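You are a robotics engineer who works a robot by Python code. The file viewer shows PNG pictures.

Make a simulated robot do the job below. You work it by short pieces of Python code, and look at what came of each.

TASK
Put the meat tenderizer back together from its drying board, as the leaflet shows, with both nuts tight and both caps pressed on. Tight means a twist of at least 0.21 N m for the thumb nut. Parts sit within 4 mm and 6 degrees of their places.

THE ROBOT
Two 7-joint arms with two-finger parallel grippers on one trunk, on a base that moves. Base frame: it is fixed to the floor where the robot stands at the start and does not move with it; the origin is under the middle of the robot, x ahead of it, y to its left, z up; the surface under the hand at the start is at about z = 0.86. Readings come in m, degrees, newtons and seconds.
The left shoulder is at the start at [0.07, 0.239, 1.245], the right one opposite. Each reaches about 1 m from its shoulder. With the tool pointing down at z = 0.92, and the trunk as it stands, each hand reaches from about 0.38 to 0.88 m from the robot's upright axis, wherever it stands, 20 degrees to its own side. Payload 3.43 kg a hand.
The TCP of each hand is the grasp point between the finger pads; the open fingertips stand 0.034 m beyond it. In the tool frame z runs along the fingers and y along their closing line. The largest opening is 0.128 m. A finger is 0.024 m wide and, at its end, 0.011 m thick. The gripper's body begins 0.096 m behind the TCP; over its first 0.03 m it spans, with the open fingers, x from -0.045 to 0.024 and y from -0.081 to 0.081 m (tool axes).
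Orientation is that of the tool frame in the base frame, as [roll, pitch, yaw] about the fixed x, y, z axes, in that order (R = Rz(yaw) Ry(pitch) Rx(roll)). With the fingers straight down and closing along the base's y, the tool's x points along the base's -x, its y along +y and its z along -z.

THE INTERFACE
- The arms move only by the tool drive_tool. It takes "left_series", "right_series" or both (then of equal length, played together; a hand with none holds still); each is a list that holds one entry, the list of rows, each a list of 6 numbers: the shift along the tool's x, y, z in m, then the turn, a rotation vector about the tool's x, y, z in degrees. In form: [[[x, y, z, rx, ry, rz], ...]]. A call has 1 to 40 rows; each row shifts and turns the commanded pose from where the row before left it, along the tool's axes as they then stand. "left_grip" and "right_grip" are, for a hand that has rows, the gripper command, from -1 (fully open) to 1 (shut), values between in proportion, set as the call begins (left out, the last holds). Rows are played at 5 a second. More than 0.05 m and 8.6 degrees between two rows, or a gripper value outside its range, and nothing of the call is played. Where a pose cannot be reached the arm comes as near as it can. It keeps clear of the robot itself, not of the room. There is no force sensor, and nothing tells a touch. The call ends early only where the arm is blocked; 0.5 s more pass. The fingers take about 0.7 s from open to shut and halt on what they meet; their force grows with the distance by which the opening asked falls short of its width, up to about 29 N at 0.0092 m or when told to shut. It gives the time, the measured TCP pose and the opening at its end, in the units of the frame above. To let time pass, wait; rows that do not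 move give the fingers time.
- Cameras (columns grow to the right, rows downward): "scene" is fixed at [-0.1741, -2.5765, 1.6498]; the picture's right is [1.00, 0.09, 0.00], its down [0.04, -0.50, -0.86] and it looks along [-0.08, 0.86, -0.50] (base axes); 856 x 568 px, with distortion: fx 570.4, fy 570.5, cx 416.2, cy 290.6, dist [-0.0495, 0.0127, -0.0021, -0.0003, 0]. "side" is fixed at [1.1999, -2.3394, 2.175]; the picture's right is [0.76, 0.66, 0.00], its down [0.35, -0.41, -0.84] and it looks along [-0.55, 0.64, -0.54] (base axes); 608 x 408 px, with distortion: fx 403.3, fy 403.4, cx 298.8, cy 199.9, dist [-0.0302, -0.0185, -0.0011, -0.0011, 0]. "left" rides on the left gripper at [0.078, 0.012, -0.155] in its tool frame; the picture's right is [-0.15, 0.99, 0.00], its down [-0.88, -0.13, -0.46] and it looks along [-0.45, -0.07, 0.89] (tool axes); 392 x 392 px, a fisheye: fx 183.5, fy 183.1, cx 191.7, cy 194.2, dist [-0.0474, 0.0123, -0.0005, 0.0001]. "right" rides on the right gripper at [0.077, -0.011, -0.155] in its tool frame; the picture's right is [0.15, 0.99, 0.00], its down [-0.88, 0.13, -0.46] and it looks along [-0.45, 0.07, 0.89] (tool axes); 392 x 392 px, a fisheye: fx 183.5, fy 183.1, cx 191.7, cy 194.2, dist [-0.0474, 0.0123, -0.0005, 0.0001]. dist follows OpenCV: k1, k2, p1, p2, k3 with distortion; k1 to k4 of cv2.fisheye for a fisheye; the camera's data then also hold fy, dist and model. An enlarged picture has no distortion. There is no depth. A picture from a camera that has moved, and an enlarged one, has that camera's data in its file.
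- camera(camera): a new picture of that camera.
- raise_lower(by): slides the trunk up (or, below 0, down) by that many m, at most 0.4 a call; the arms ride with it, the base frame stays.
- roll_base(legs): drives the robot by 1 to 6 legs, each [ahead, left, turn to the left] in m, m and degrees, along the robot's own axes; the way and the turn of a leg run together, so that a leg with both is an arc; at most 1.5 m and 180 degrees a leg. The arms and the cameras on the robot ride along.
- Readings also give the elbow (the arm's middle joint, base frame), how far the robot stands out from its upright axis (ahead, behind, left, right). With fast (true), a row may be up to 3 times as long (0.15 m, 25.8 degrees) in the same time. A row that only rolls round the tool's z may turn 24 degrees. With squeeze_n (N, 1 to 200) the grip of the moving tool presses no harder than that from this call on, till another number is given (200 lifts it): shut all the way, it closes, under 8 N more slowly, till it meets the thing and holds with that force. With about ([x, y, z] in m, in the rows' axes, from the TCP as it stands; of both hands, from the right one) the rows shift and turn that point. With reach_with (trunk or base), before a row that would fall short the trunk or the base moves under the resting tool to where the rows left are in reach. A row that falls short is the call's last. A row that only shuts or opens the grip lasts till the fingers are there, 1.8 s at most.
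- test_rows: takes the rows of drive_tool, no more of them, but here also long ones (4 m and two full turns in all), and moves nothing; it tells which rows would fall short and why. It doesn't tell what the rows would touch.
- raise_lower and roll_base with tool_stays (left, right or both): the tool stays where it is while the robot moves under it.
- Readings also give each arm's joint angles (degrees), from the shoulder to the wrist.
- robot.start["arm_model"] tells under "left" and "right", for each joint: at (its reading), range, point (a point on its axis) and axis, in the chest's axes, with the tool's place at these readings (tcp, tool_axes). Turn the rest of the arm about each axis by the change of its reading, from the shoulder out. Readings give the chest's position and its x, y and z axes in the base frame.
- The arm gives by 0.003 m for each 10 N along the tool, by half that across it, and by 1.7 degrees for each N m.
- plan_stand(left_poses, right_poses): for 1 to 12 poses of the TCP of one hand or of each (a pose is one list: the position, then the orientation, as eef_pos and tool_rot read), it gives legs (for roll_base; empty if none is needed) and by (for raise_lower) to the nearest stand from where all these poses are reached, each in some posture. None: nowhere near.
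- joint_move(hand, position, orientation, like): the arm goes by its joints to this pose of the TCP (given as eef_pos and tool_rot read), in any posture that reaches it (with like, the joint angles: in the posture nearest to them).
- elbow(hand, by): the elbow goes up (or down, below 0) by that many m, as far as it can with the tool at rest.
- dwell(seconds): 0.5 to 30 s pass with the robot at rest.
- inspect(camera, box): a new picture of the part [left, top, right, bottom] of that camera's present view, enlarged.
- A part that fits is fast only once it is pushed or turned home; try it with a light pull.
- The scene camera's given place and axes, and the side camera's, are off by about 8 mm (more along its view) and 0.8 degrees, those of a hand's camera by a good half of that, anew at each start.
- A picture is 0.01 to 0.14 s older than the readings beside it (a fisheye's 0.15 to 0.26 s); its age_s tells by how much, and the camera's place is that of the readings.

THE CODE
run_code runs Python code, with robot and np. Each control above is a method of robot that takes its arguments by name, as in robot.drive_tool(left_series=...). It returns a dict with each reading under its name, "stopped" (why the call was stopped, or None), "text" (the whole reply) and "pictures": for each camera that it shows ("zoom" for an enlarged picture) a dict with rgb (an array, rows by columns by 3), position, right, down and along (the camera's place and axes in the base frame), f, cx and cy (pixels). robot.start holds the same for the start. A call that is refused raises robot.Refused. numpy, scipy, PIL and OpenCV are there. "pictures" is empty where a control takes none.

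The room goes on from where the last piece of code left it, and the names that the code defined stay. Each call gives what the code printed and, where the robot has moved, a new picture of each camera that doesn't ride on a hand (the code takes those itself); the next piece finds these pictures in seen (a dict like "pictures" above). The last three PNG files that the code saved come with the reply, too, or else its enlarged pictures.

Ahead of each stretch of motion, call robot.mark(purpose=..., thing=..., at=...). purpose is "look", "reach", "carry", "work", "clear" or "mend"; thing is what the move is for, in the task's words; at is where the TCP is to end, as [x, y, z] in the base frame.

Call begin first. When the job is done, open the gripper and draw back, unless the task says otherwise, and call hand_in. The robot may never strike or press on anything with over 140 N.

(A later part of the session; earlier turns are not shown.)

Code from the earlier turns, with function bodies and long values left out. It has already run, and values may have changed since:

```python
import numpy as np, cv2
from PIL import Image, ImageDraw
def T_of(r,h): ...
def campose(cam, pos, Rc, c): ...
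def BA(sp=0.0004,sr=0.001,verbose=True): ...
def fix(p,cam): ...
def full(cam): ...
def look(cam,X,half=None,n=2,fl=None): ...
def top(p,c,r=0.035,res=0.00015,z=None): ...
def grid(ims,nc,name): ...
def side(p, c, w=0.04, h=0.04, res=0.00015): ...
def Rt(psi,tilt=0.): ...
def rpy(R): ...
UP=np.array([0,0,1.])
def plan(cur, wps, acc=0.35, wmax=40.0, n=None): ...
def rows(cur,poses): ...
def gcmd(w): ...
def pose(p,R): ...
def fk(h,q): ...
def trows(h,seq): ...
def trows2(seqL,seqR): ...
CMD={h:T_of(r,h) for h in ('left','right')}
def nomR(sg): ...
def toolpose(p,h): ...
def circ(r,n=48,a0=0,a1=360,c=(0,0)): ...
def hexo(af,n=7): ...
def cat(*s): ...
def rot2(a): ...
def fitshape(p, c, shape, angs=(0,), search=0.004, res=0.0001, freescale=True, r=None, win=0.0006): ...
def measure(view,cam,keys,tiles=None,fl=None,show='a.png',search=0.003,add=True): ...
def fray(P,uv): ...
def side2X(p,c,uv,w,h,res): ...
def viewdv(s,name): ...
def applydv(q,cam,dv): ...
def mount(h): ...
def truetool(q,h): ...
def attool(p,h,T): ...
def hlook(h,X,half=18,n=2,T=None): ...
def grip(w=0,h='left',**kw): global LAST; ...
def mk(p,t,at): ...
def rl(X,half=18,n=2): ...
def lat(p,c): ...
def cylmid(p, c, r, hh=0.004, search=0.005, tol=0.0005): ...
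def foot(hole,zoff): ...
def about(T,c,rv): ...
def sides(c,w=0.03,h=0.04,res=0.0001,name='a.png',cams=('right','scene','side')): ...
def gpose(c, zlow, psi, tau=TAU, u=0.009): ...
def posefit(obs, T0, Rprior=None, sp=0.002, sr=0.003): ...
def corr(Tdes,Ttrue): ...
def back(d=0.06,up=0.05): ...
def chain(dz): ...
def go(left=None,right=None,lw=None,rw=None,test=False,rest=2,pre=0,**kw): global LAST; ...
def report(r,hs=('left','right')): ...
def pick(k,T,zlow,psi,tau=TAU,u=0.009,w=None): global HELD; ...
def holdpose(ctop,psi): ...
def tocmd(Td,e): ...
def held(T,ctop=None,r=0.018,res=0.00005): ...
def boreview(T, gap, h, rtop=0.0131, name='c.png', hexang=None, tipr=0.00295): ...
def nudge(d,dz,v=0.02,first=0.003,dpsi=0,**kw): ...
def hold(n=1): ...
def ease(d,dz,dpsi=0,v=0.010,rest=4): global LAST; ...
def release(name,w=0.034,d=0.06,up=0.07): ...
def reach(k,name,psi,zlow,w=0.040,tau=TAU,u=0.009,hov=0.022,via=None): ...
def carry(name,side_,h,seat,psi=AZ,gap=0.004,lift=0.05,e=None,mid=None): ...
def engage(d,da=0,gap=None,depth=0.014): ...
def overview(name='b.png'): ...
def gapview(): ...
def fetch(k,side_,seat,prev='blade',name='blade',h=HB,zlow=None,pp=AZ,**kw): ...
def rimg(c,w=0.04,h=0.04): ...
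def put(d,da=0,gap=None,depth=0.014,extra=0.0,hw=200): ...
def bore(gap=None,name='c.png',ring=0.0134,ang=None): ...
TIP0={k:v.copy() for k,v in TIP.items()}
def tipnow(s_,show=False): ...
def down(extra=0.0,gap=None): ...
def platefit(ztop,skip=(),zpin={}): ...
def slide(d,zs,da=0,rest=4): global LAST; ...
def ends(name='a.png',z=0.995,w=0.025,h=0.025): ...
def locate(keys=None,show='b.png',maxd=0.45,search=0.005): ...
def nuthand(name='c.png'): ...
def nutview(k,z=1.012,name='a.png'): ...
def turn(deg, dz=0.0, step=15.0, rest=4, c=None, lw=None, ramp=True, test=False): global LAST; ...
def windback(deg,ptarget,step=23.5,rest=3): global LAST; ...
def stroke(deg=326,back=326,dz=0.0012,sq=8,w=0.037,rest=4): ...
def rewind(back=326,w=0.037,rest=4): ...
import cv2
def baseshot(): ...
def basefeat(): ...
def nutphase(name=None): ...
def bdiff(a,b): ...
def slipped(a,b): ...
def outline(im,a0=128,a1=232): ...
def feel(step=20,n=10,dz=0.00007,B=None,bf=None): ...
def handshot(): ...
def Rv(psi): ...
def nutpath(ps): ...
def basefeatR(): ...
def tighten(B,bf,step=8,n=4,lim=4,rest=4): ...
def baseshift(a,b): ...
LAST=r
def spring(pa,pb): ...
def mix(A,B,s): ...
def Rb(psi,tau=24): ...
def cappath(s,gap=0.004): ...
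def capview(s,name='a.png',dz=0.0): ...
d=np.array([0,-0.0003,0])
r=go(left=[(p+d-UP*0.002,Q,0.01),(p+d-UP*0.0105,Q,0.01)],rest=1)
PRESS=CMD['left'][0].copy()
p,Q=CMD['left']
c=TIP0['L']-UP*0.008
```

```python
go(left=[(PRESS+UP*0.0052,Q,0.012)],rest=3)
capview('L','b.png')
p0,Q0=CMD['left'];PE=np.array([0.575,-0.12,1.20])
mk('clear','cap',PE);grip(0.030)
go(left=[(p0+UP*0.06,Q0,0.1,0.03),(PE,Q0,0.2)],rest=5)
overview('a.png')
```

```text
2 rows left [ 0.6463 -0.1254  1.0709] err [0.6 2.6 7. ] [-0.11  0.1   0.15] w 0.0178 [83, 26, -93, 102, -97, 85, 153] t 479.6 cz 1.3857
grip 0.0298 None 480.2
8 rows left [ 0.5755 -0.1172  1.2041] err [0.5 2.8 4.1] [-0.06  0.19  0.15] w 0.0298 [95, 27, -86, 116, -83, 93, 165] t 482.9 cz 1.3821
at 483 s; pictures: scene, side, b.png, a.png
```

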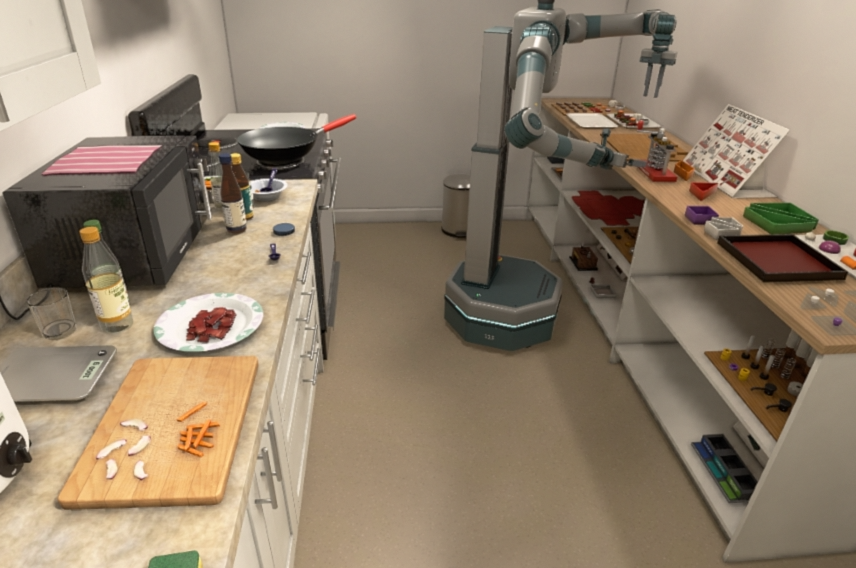

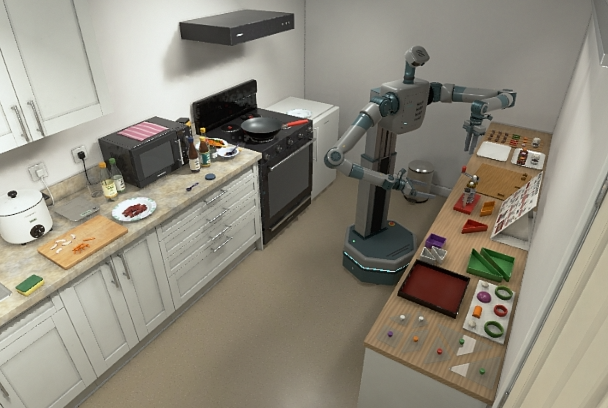

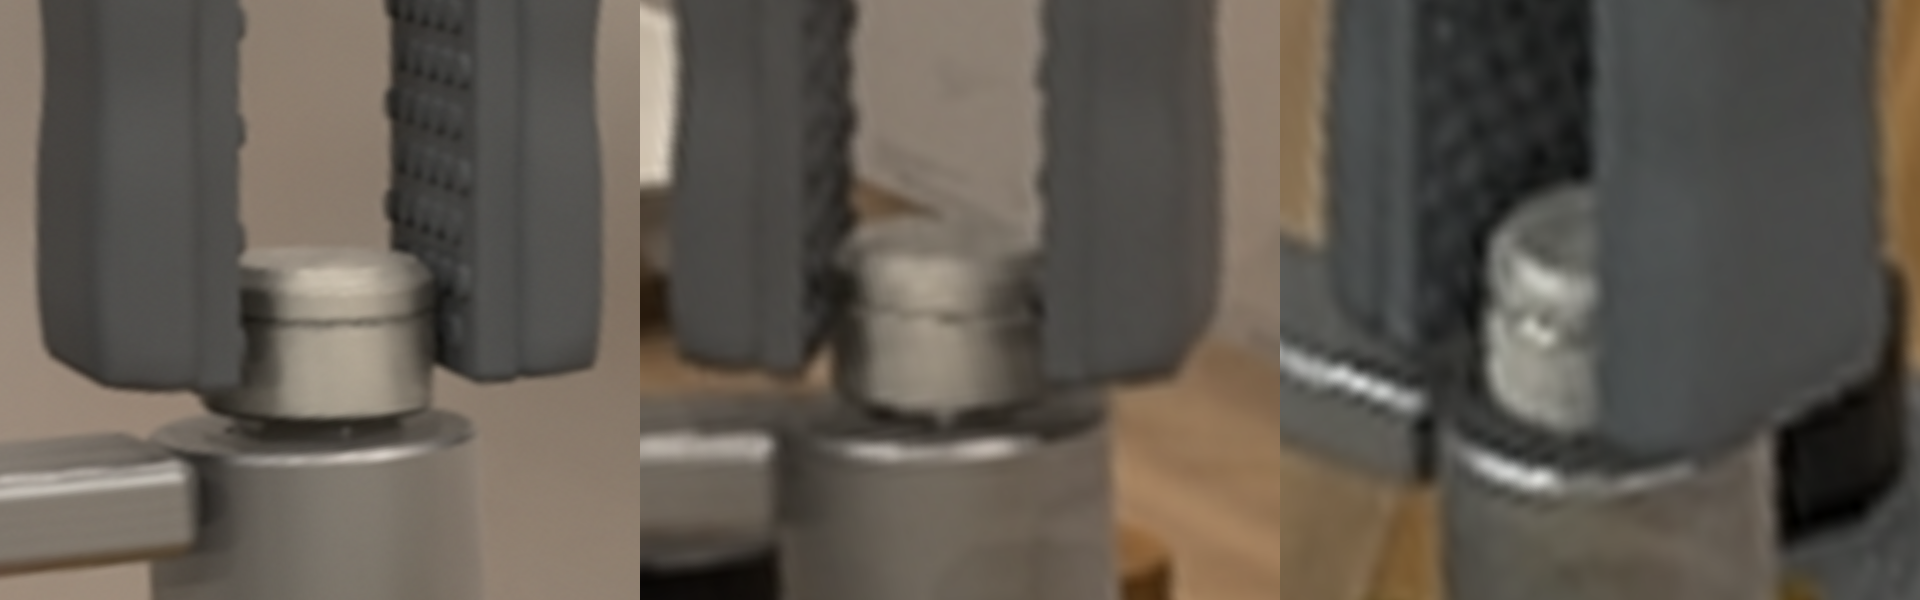

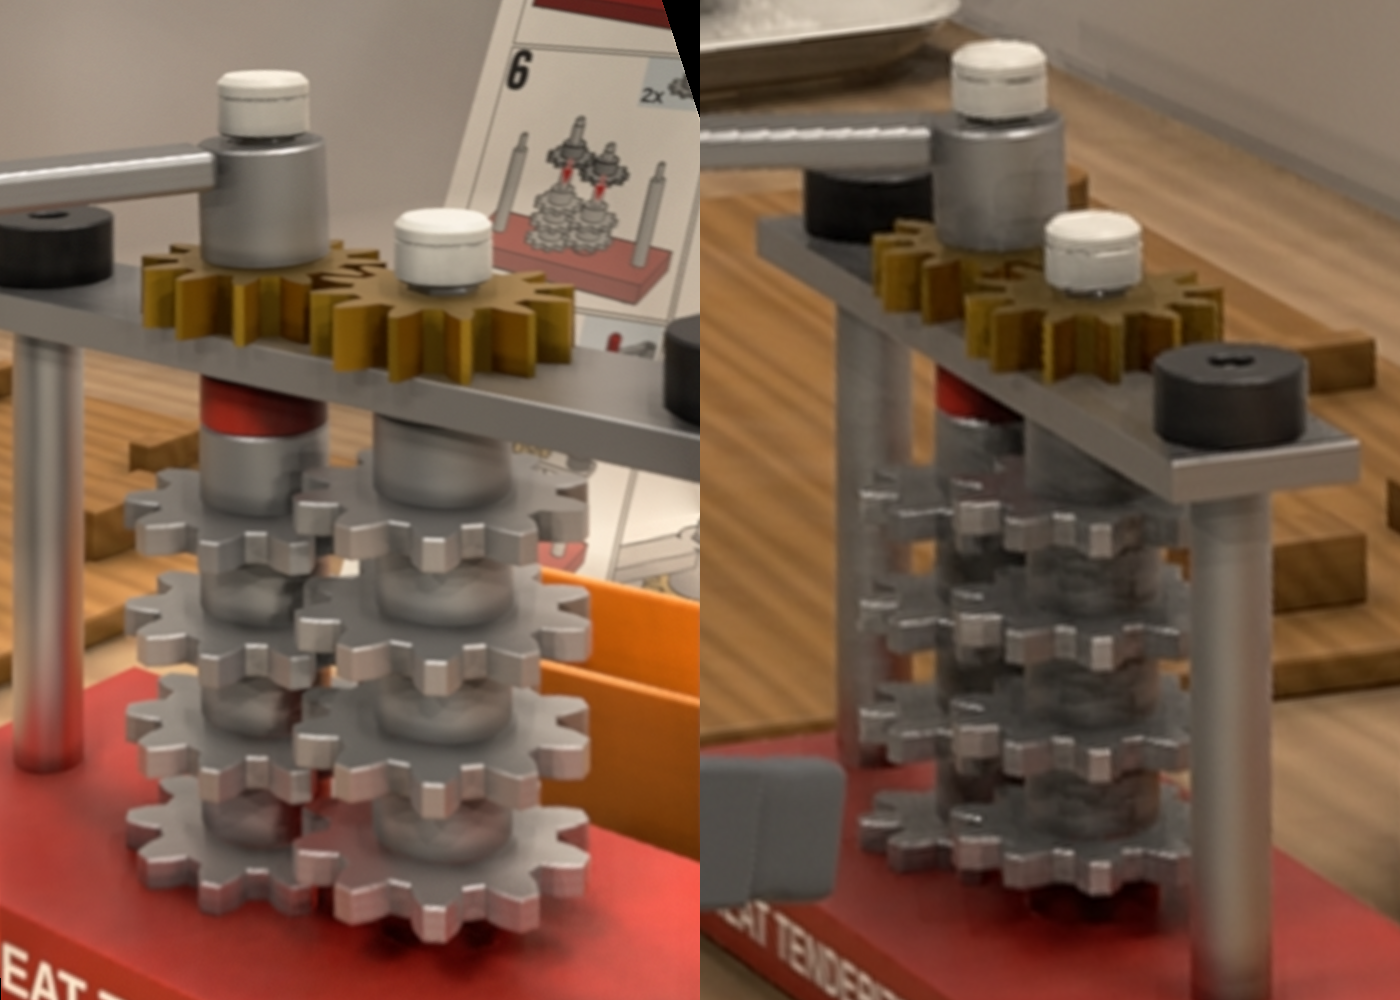

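```python
Tc=T_of(LAST,'left');m=np.array([0.625,-0.14,1.028])
ps=[hlook('left',m+[dx,dy,0],40,2,T=Tc) for dx,dy in ((0,0),(0,0.06),(0,-0.06),(-0.05,0.05))]
im=top(ps,m,0.125,0.00028)
fl=robot.camera(camera='left')['pictures']['left']
grid([im,cv2.resize(fl['rgb'],im.shape[:2][::-1],interpolation=cv2.INTER_CUBIC)],2,'a.png')
Image.fromarray(look('scene',np.array([0.88,-0.2,0.98]),half=47,n=3)['rgb']).resize((1712,1136)).save('b.png')
Image.fromarray(look('side',np.array([0.68,0.08,0.92]),half=42,n=3)['rgb']).resize((1216,816)).save('c.png')
```

```text
at 483 s; pictures: a.png, b.png, c.png
```

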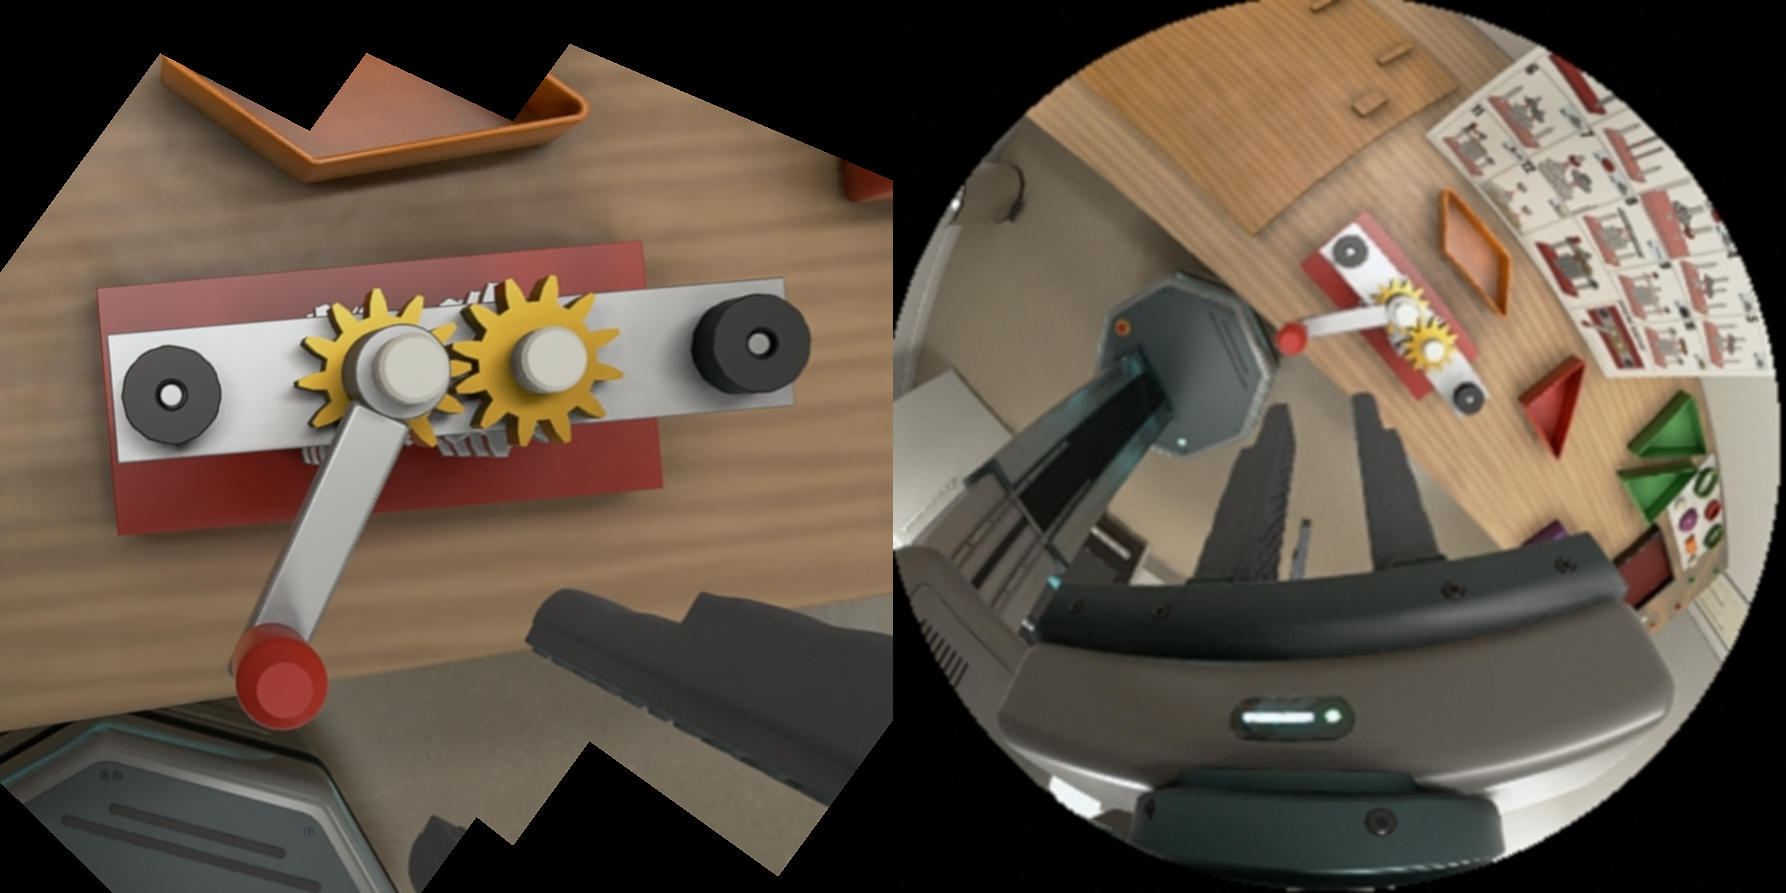

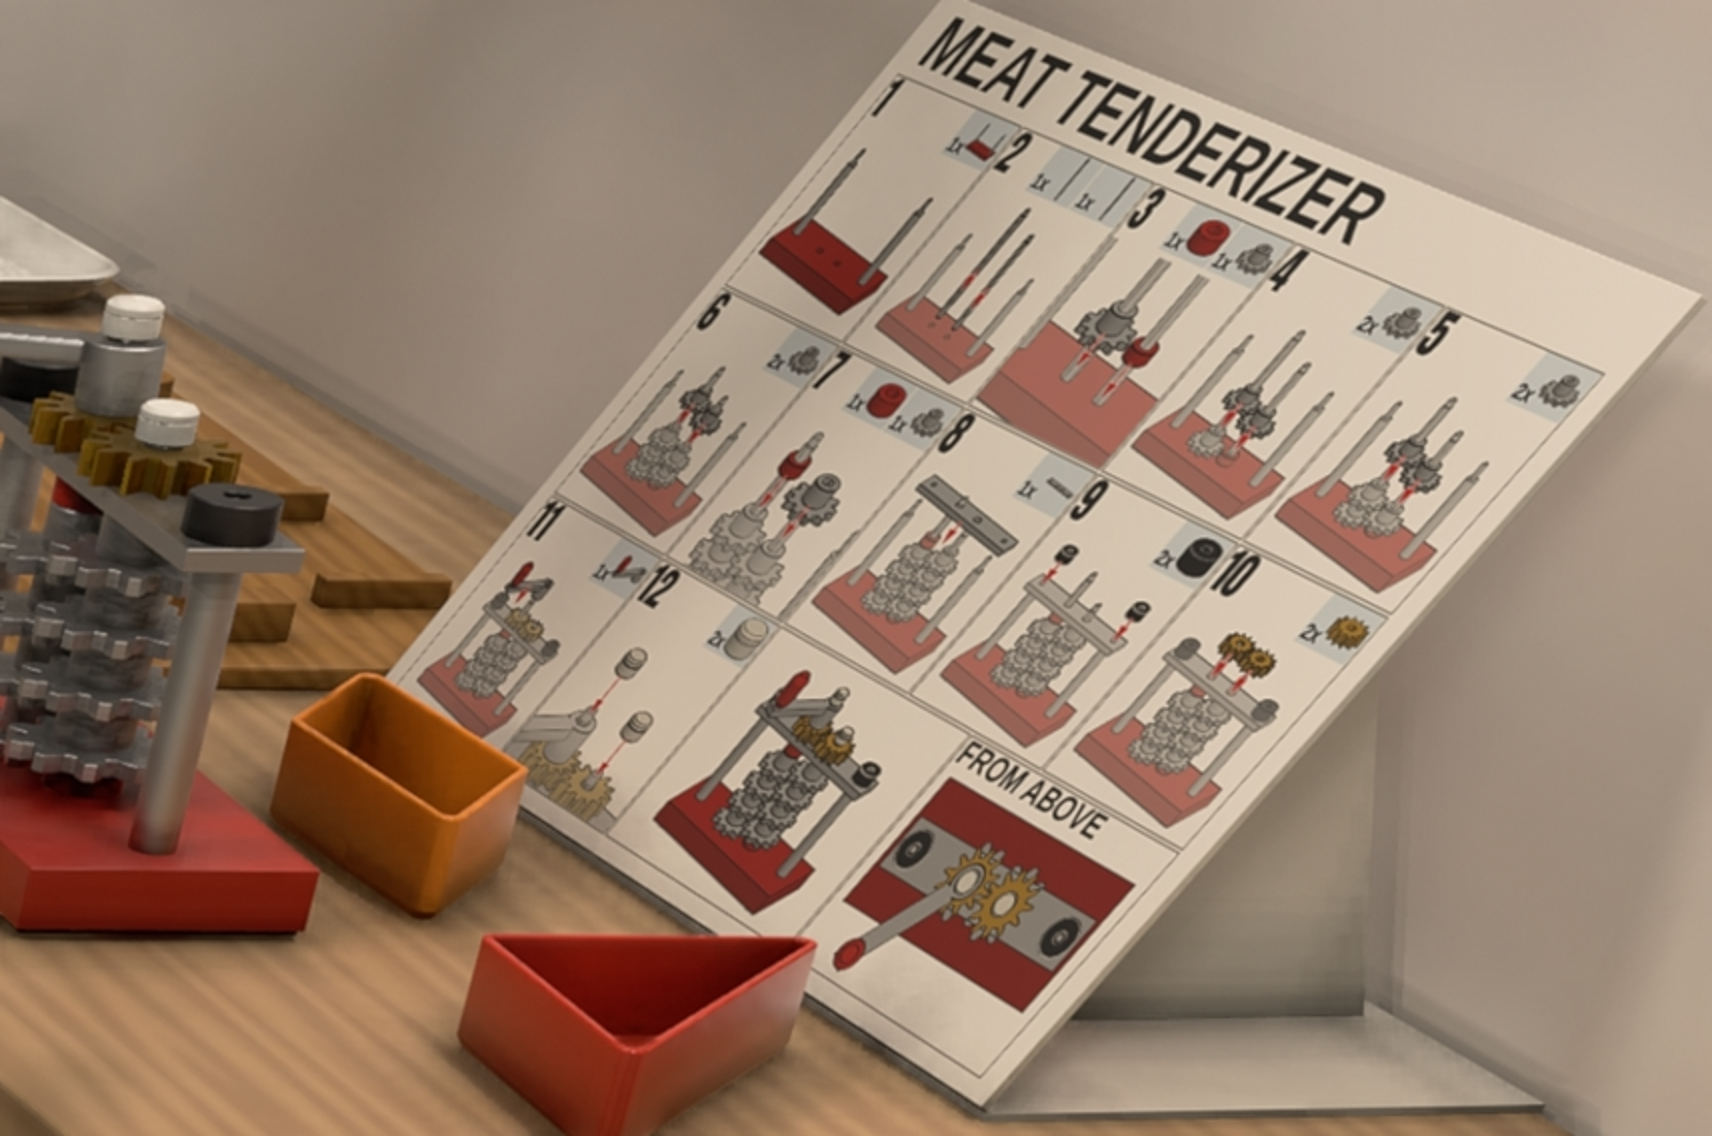

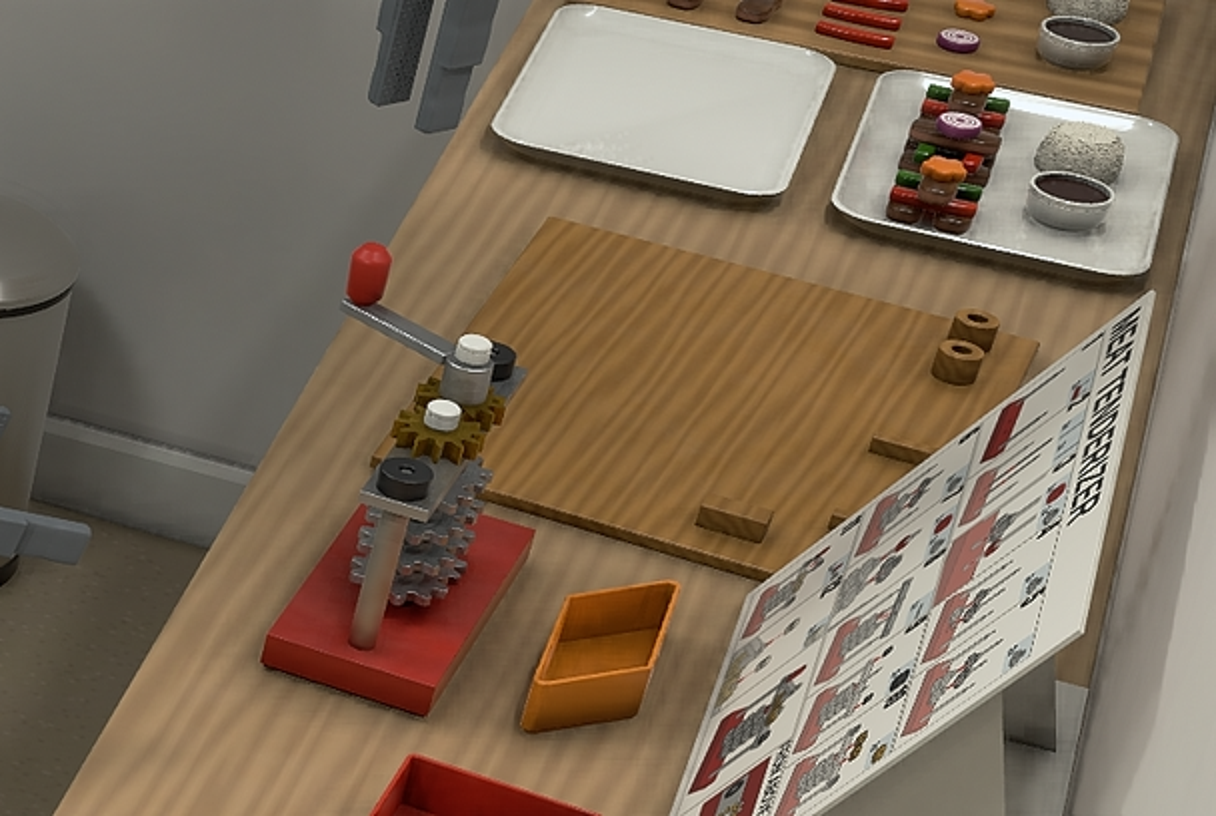

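```python
p0,Q0=CMD['left'];PE=np.array([0.50,-0.04,1.20]);Qe=Rv(45)
mk('clear','meat tenderizer',PE)
go(left=[(PE,Qe,0.18)],lw=0.128,rest=2)
overview('a.png')
```

```text
6 rows left [ 0.5001 -0.0369  1.2031] err [0.1 3.1 3.1] [-0.24 -0.04  0.2 ] w 0.1277 [94, 36, -84, 135, -82, 92, 159] t 484.7 cz 1.3896
at 485 s; pictures: scene, side, a.png
```

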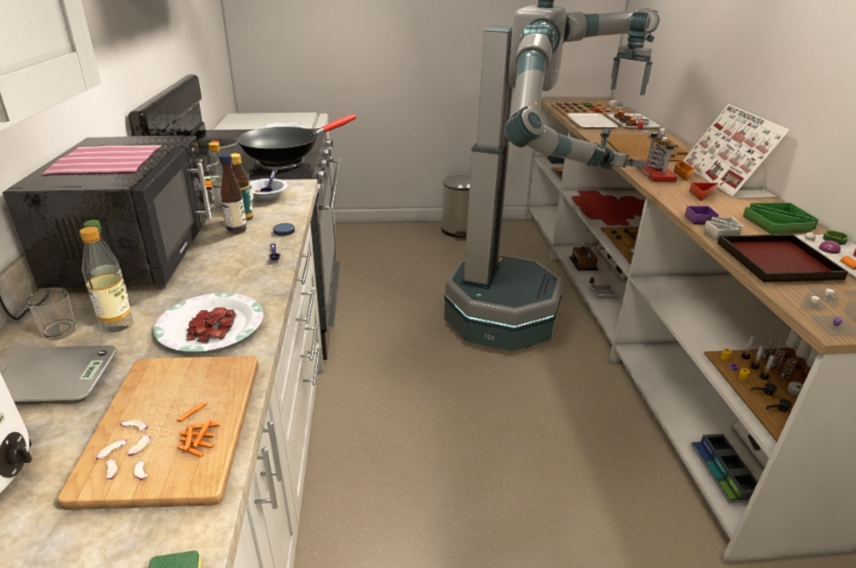

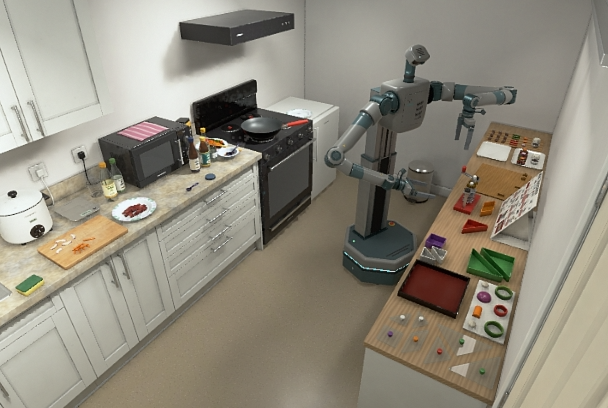

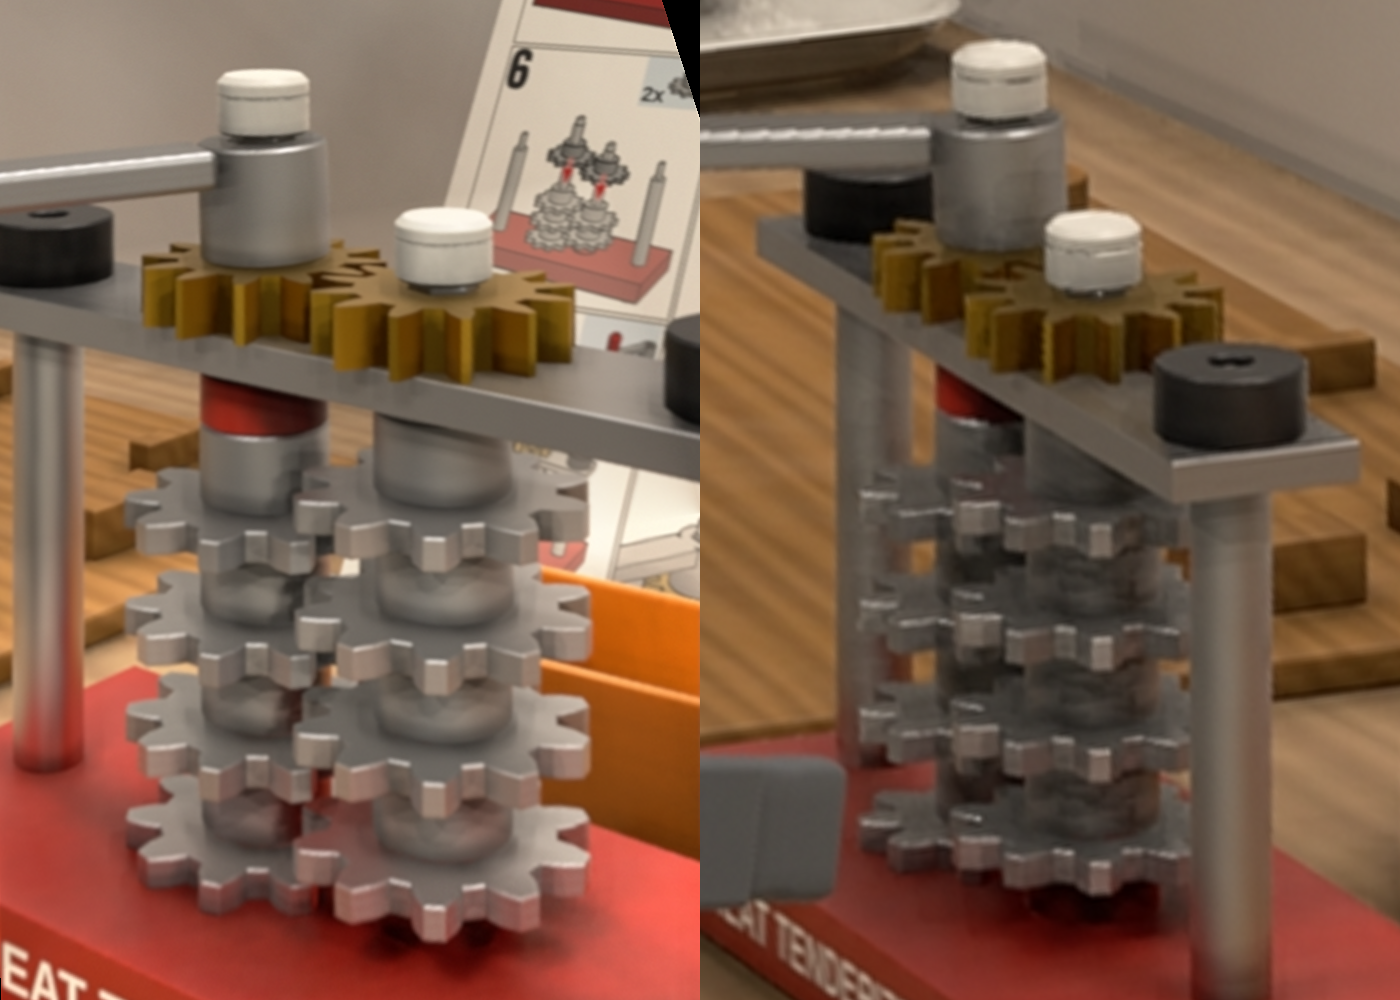

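Request:
hand_in()

```text
Handed in.
```

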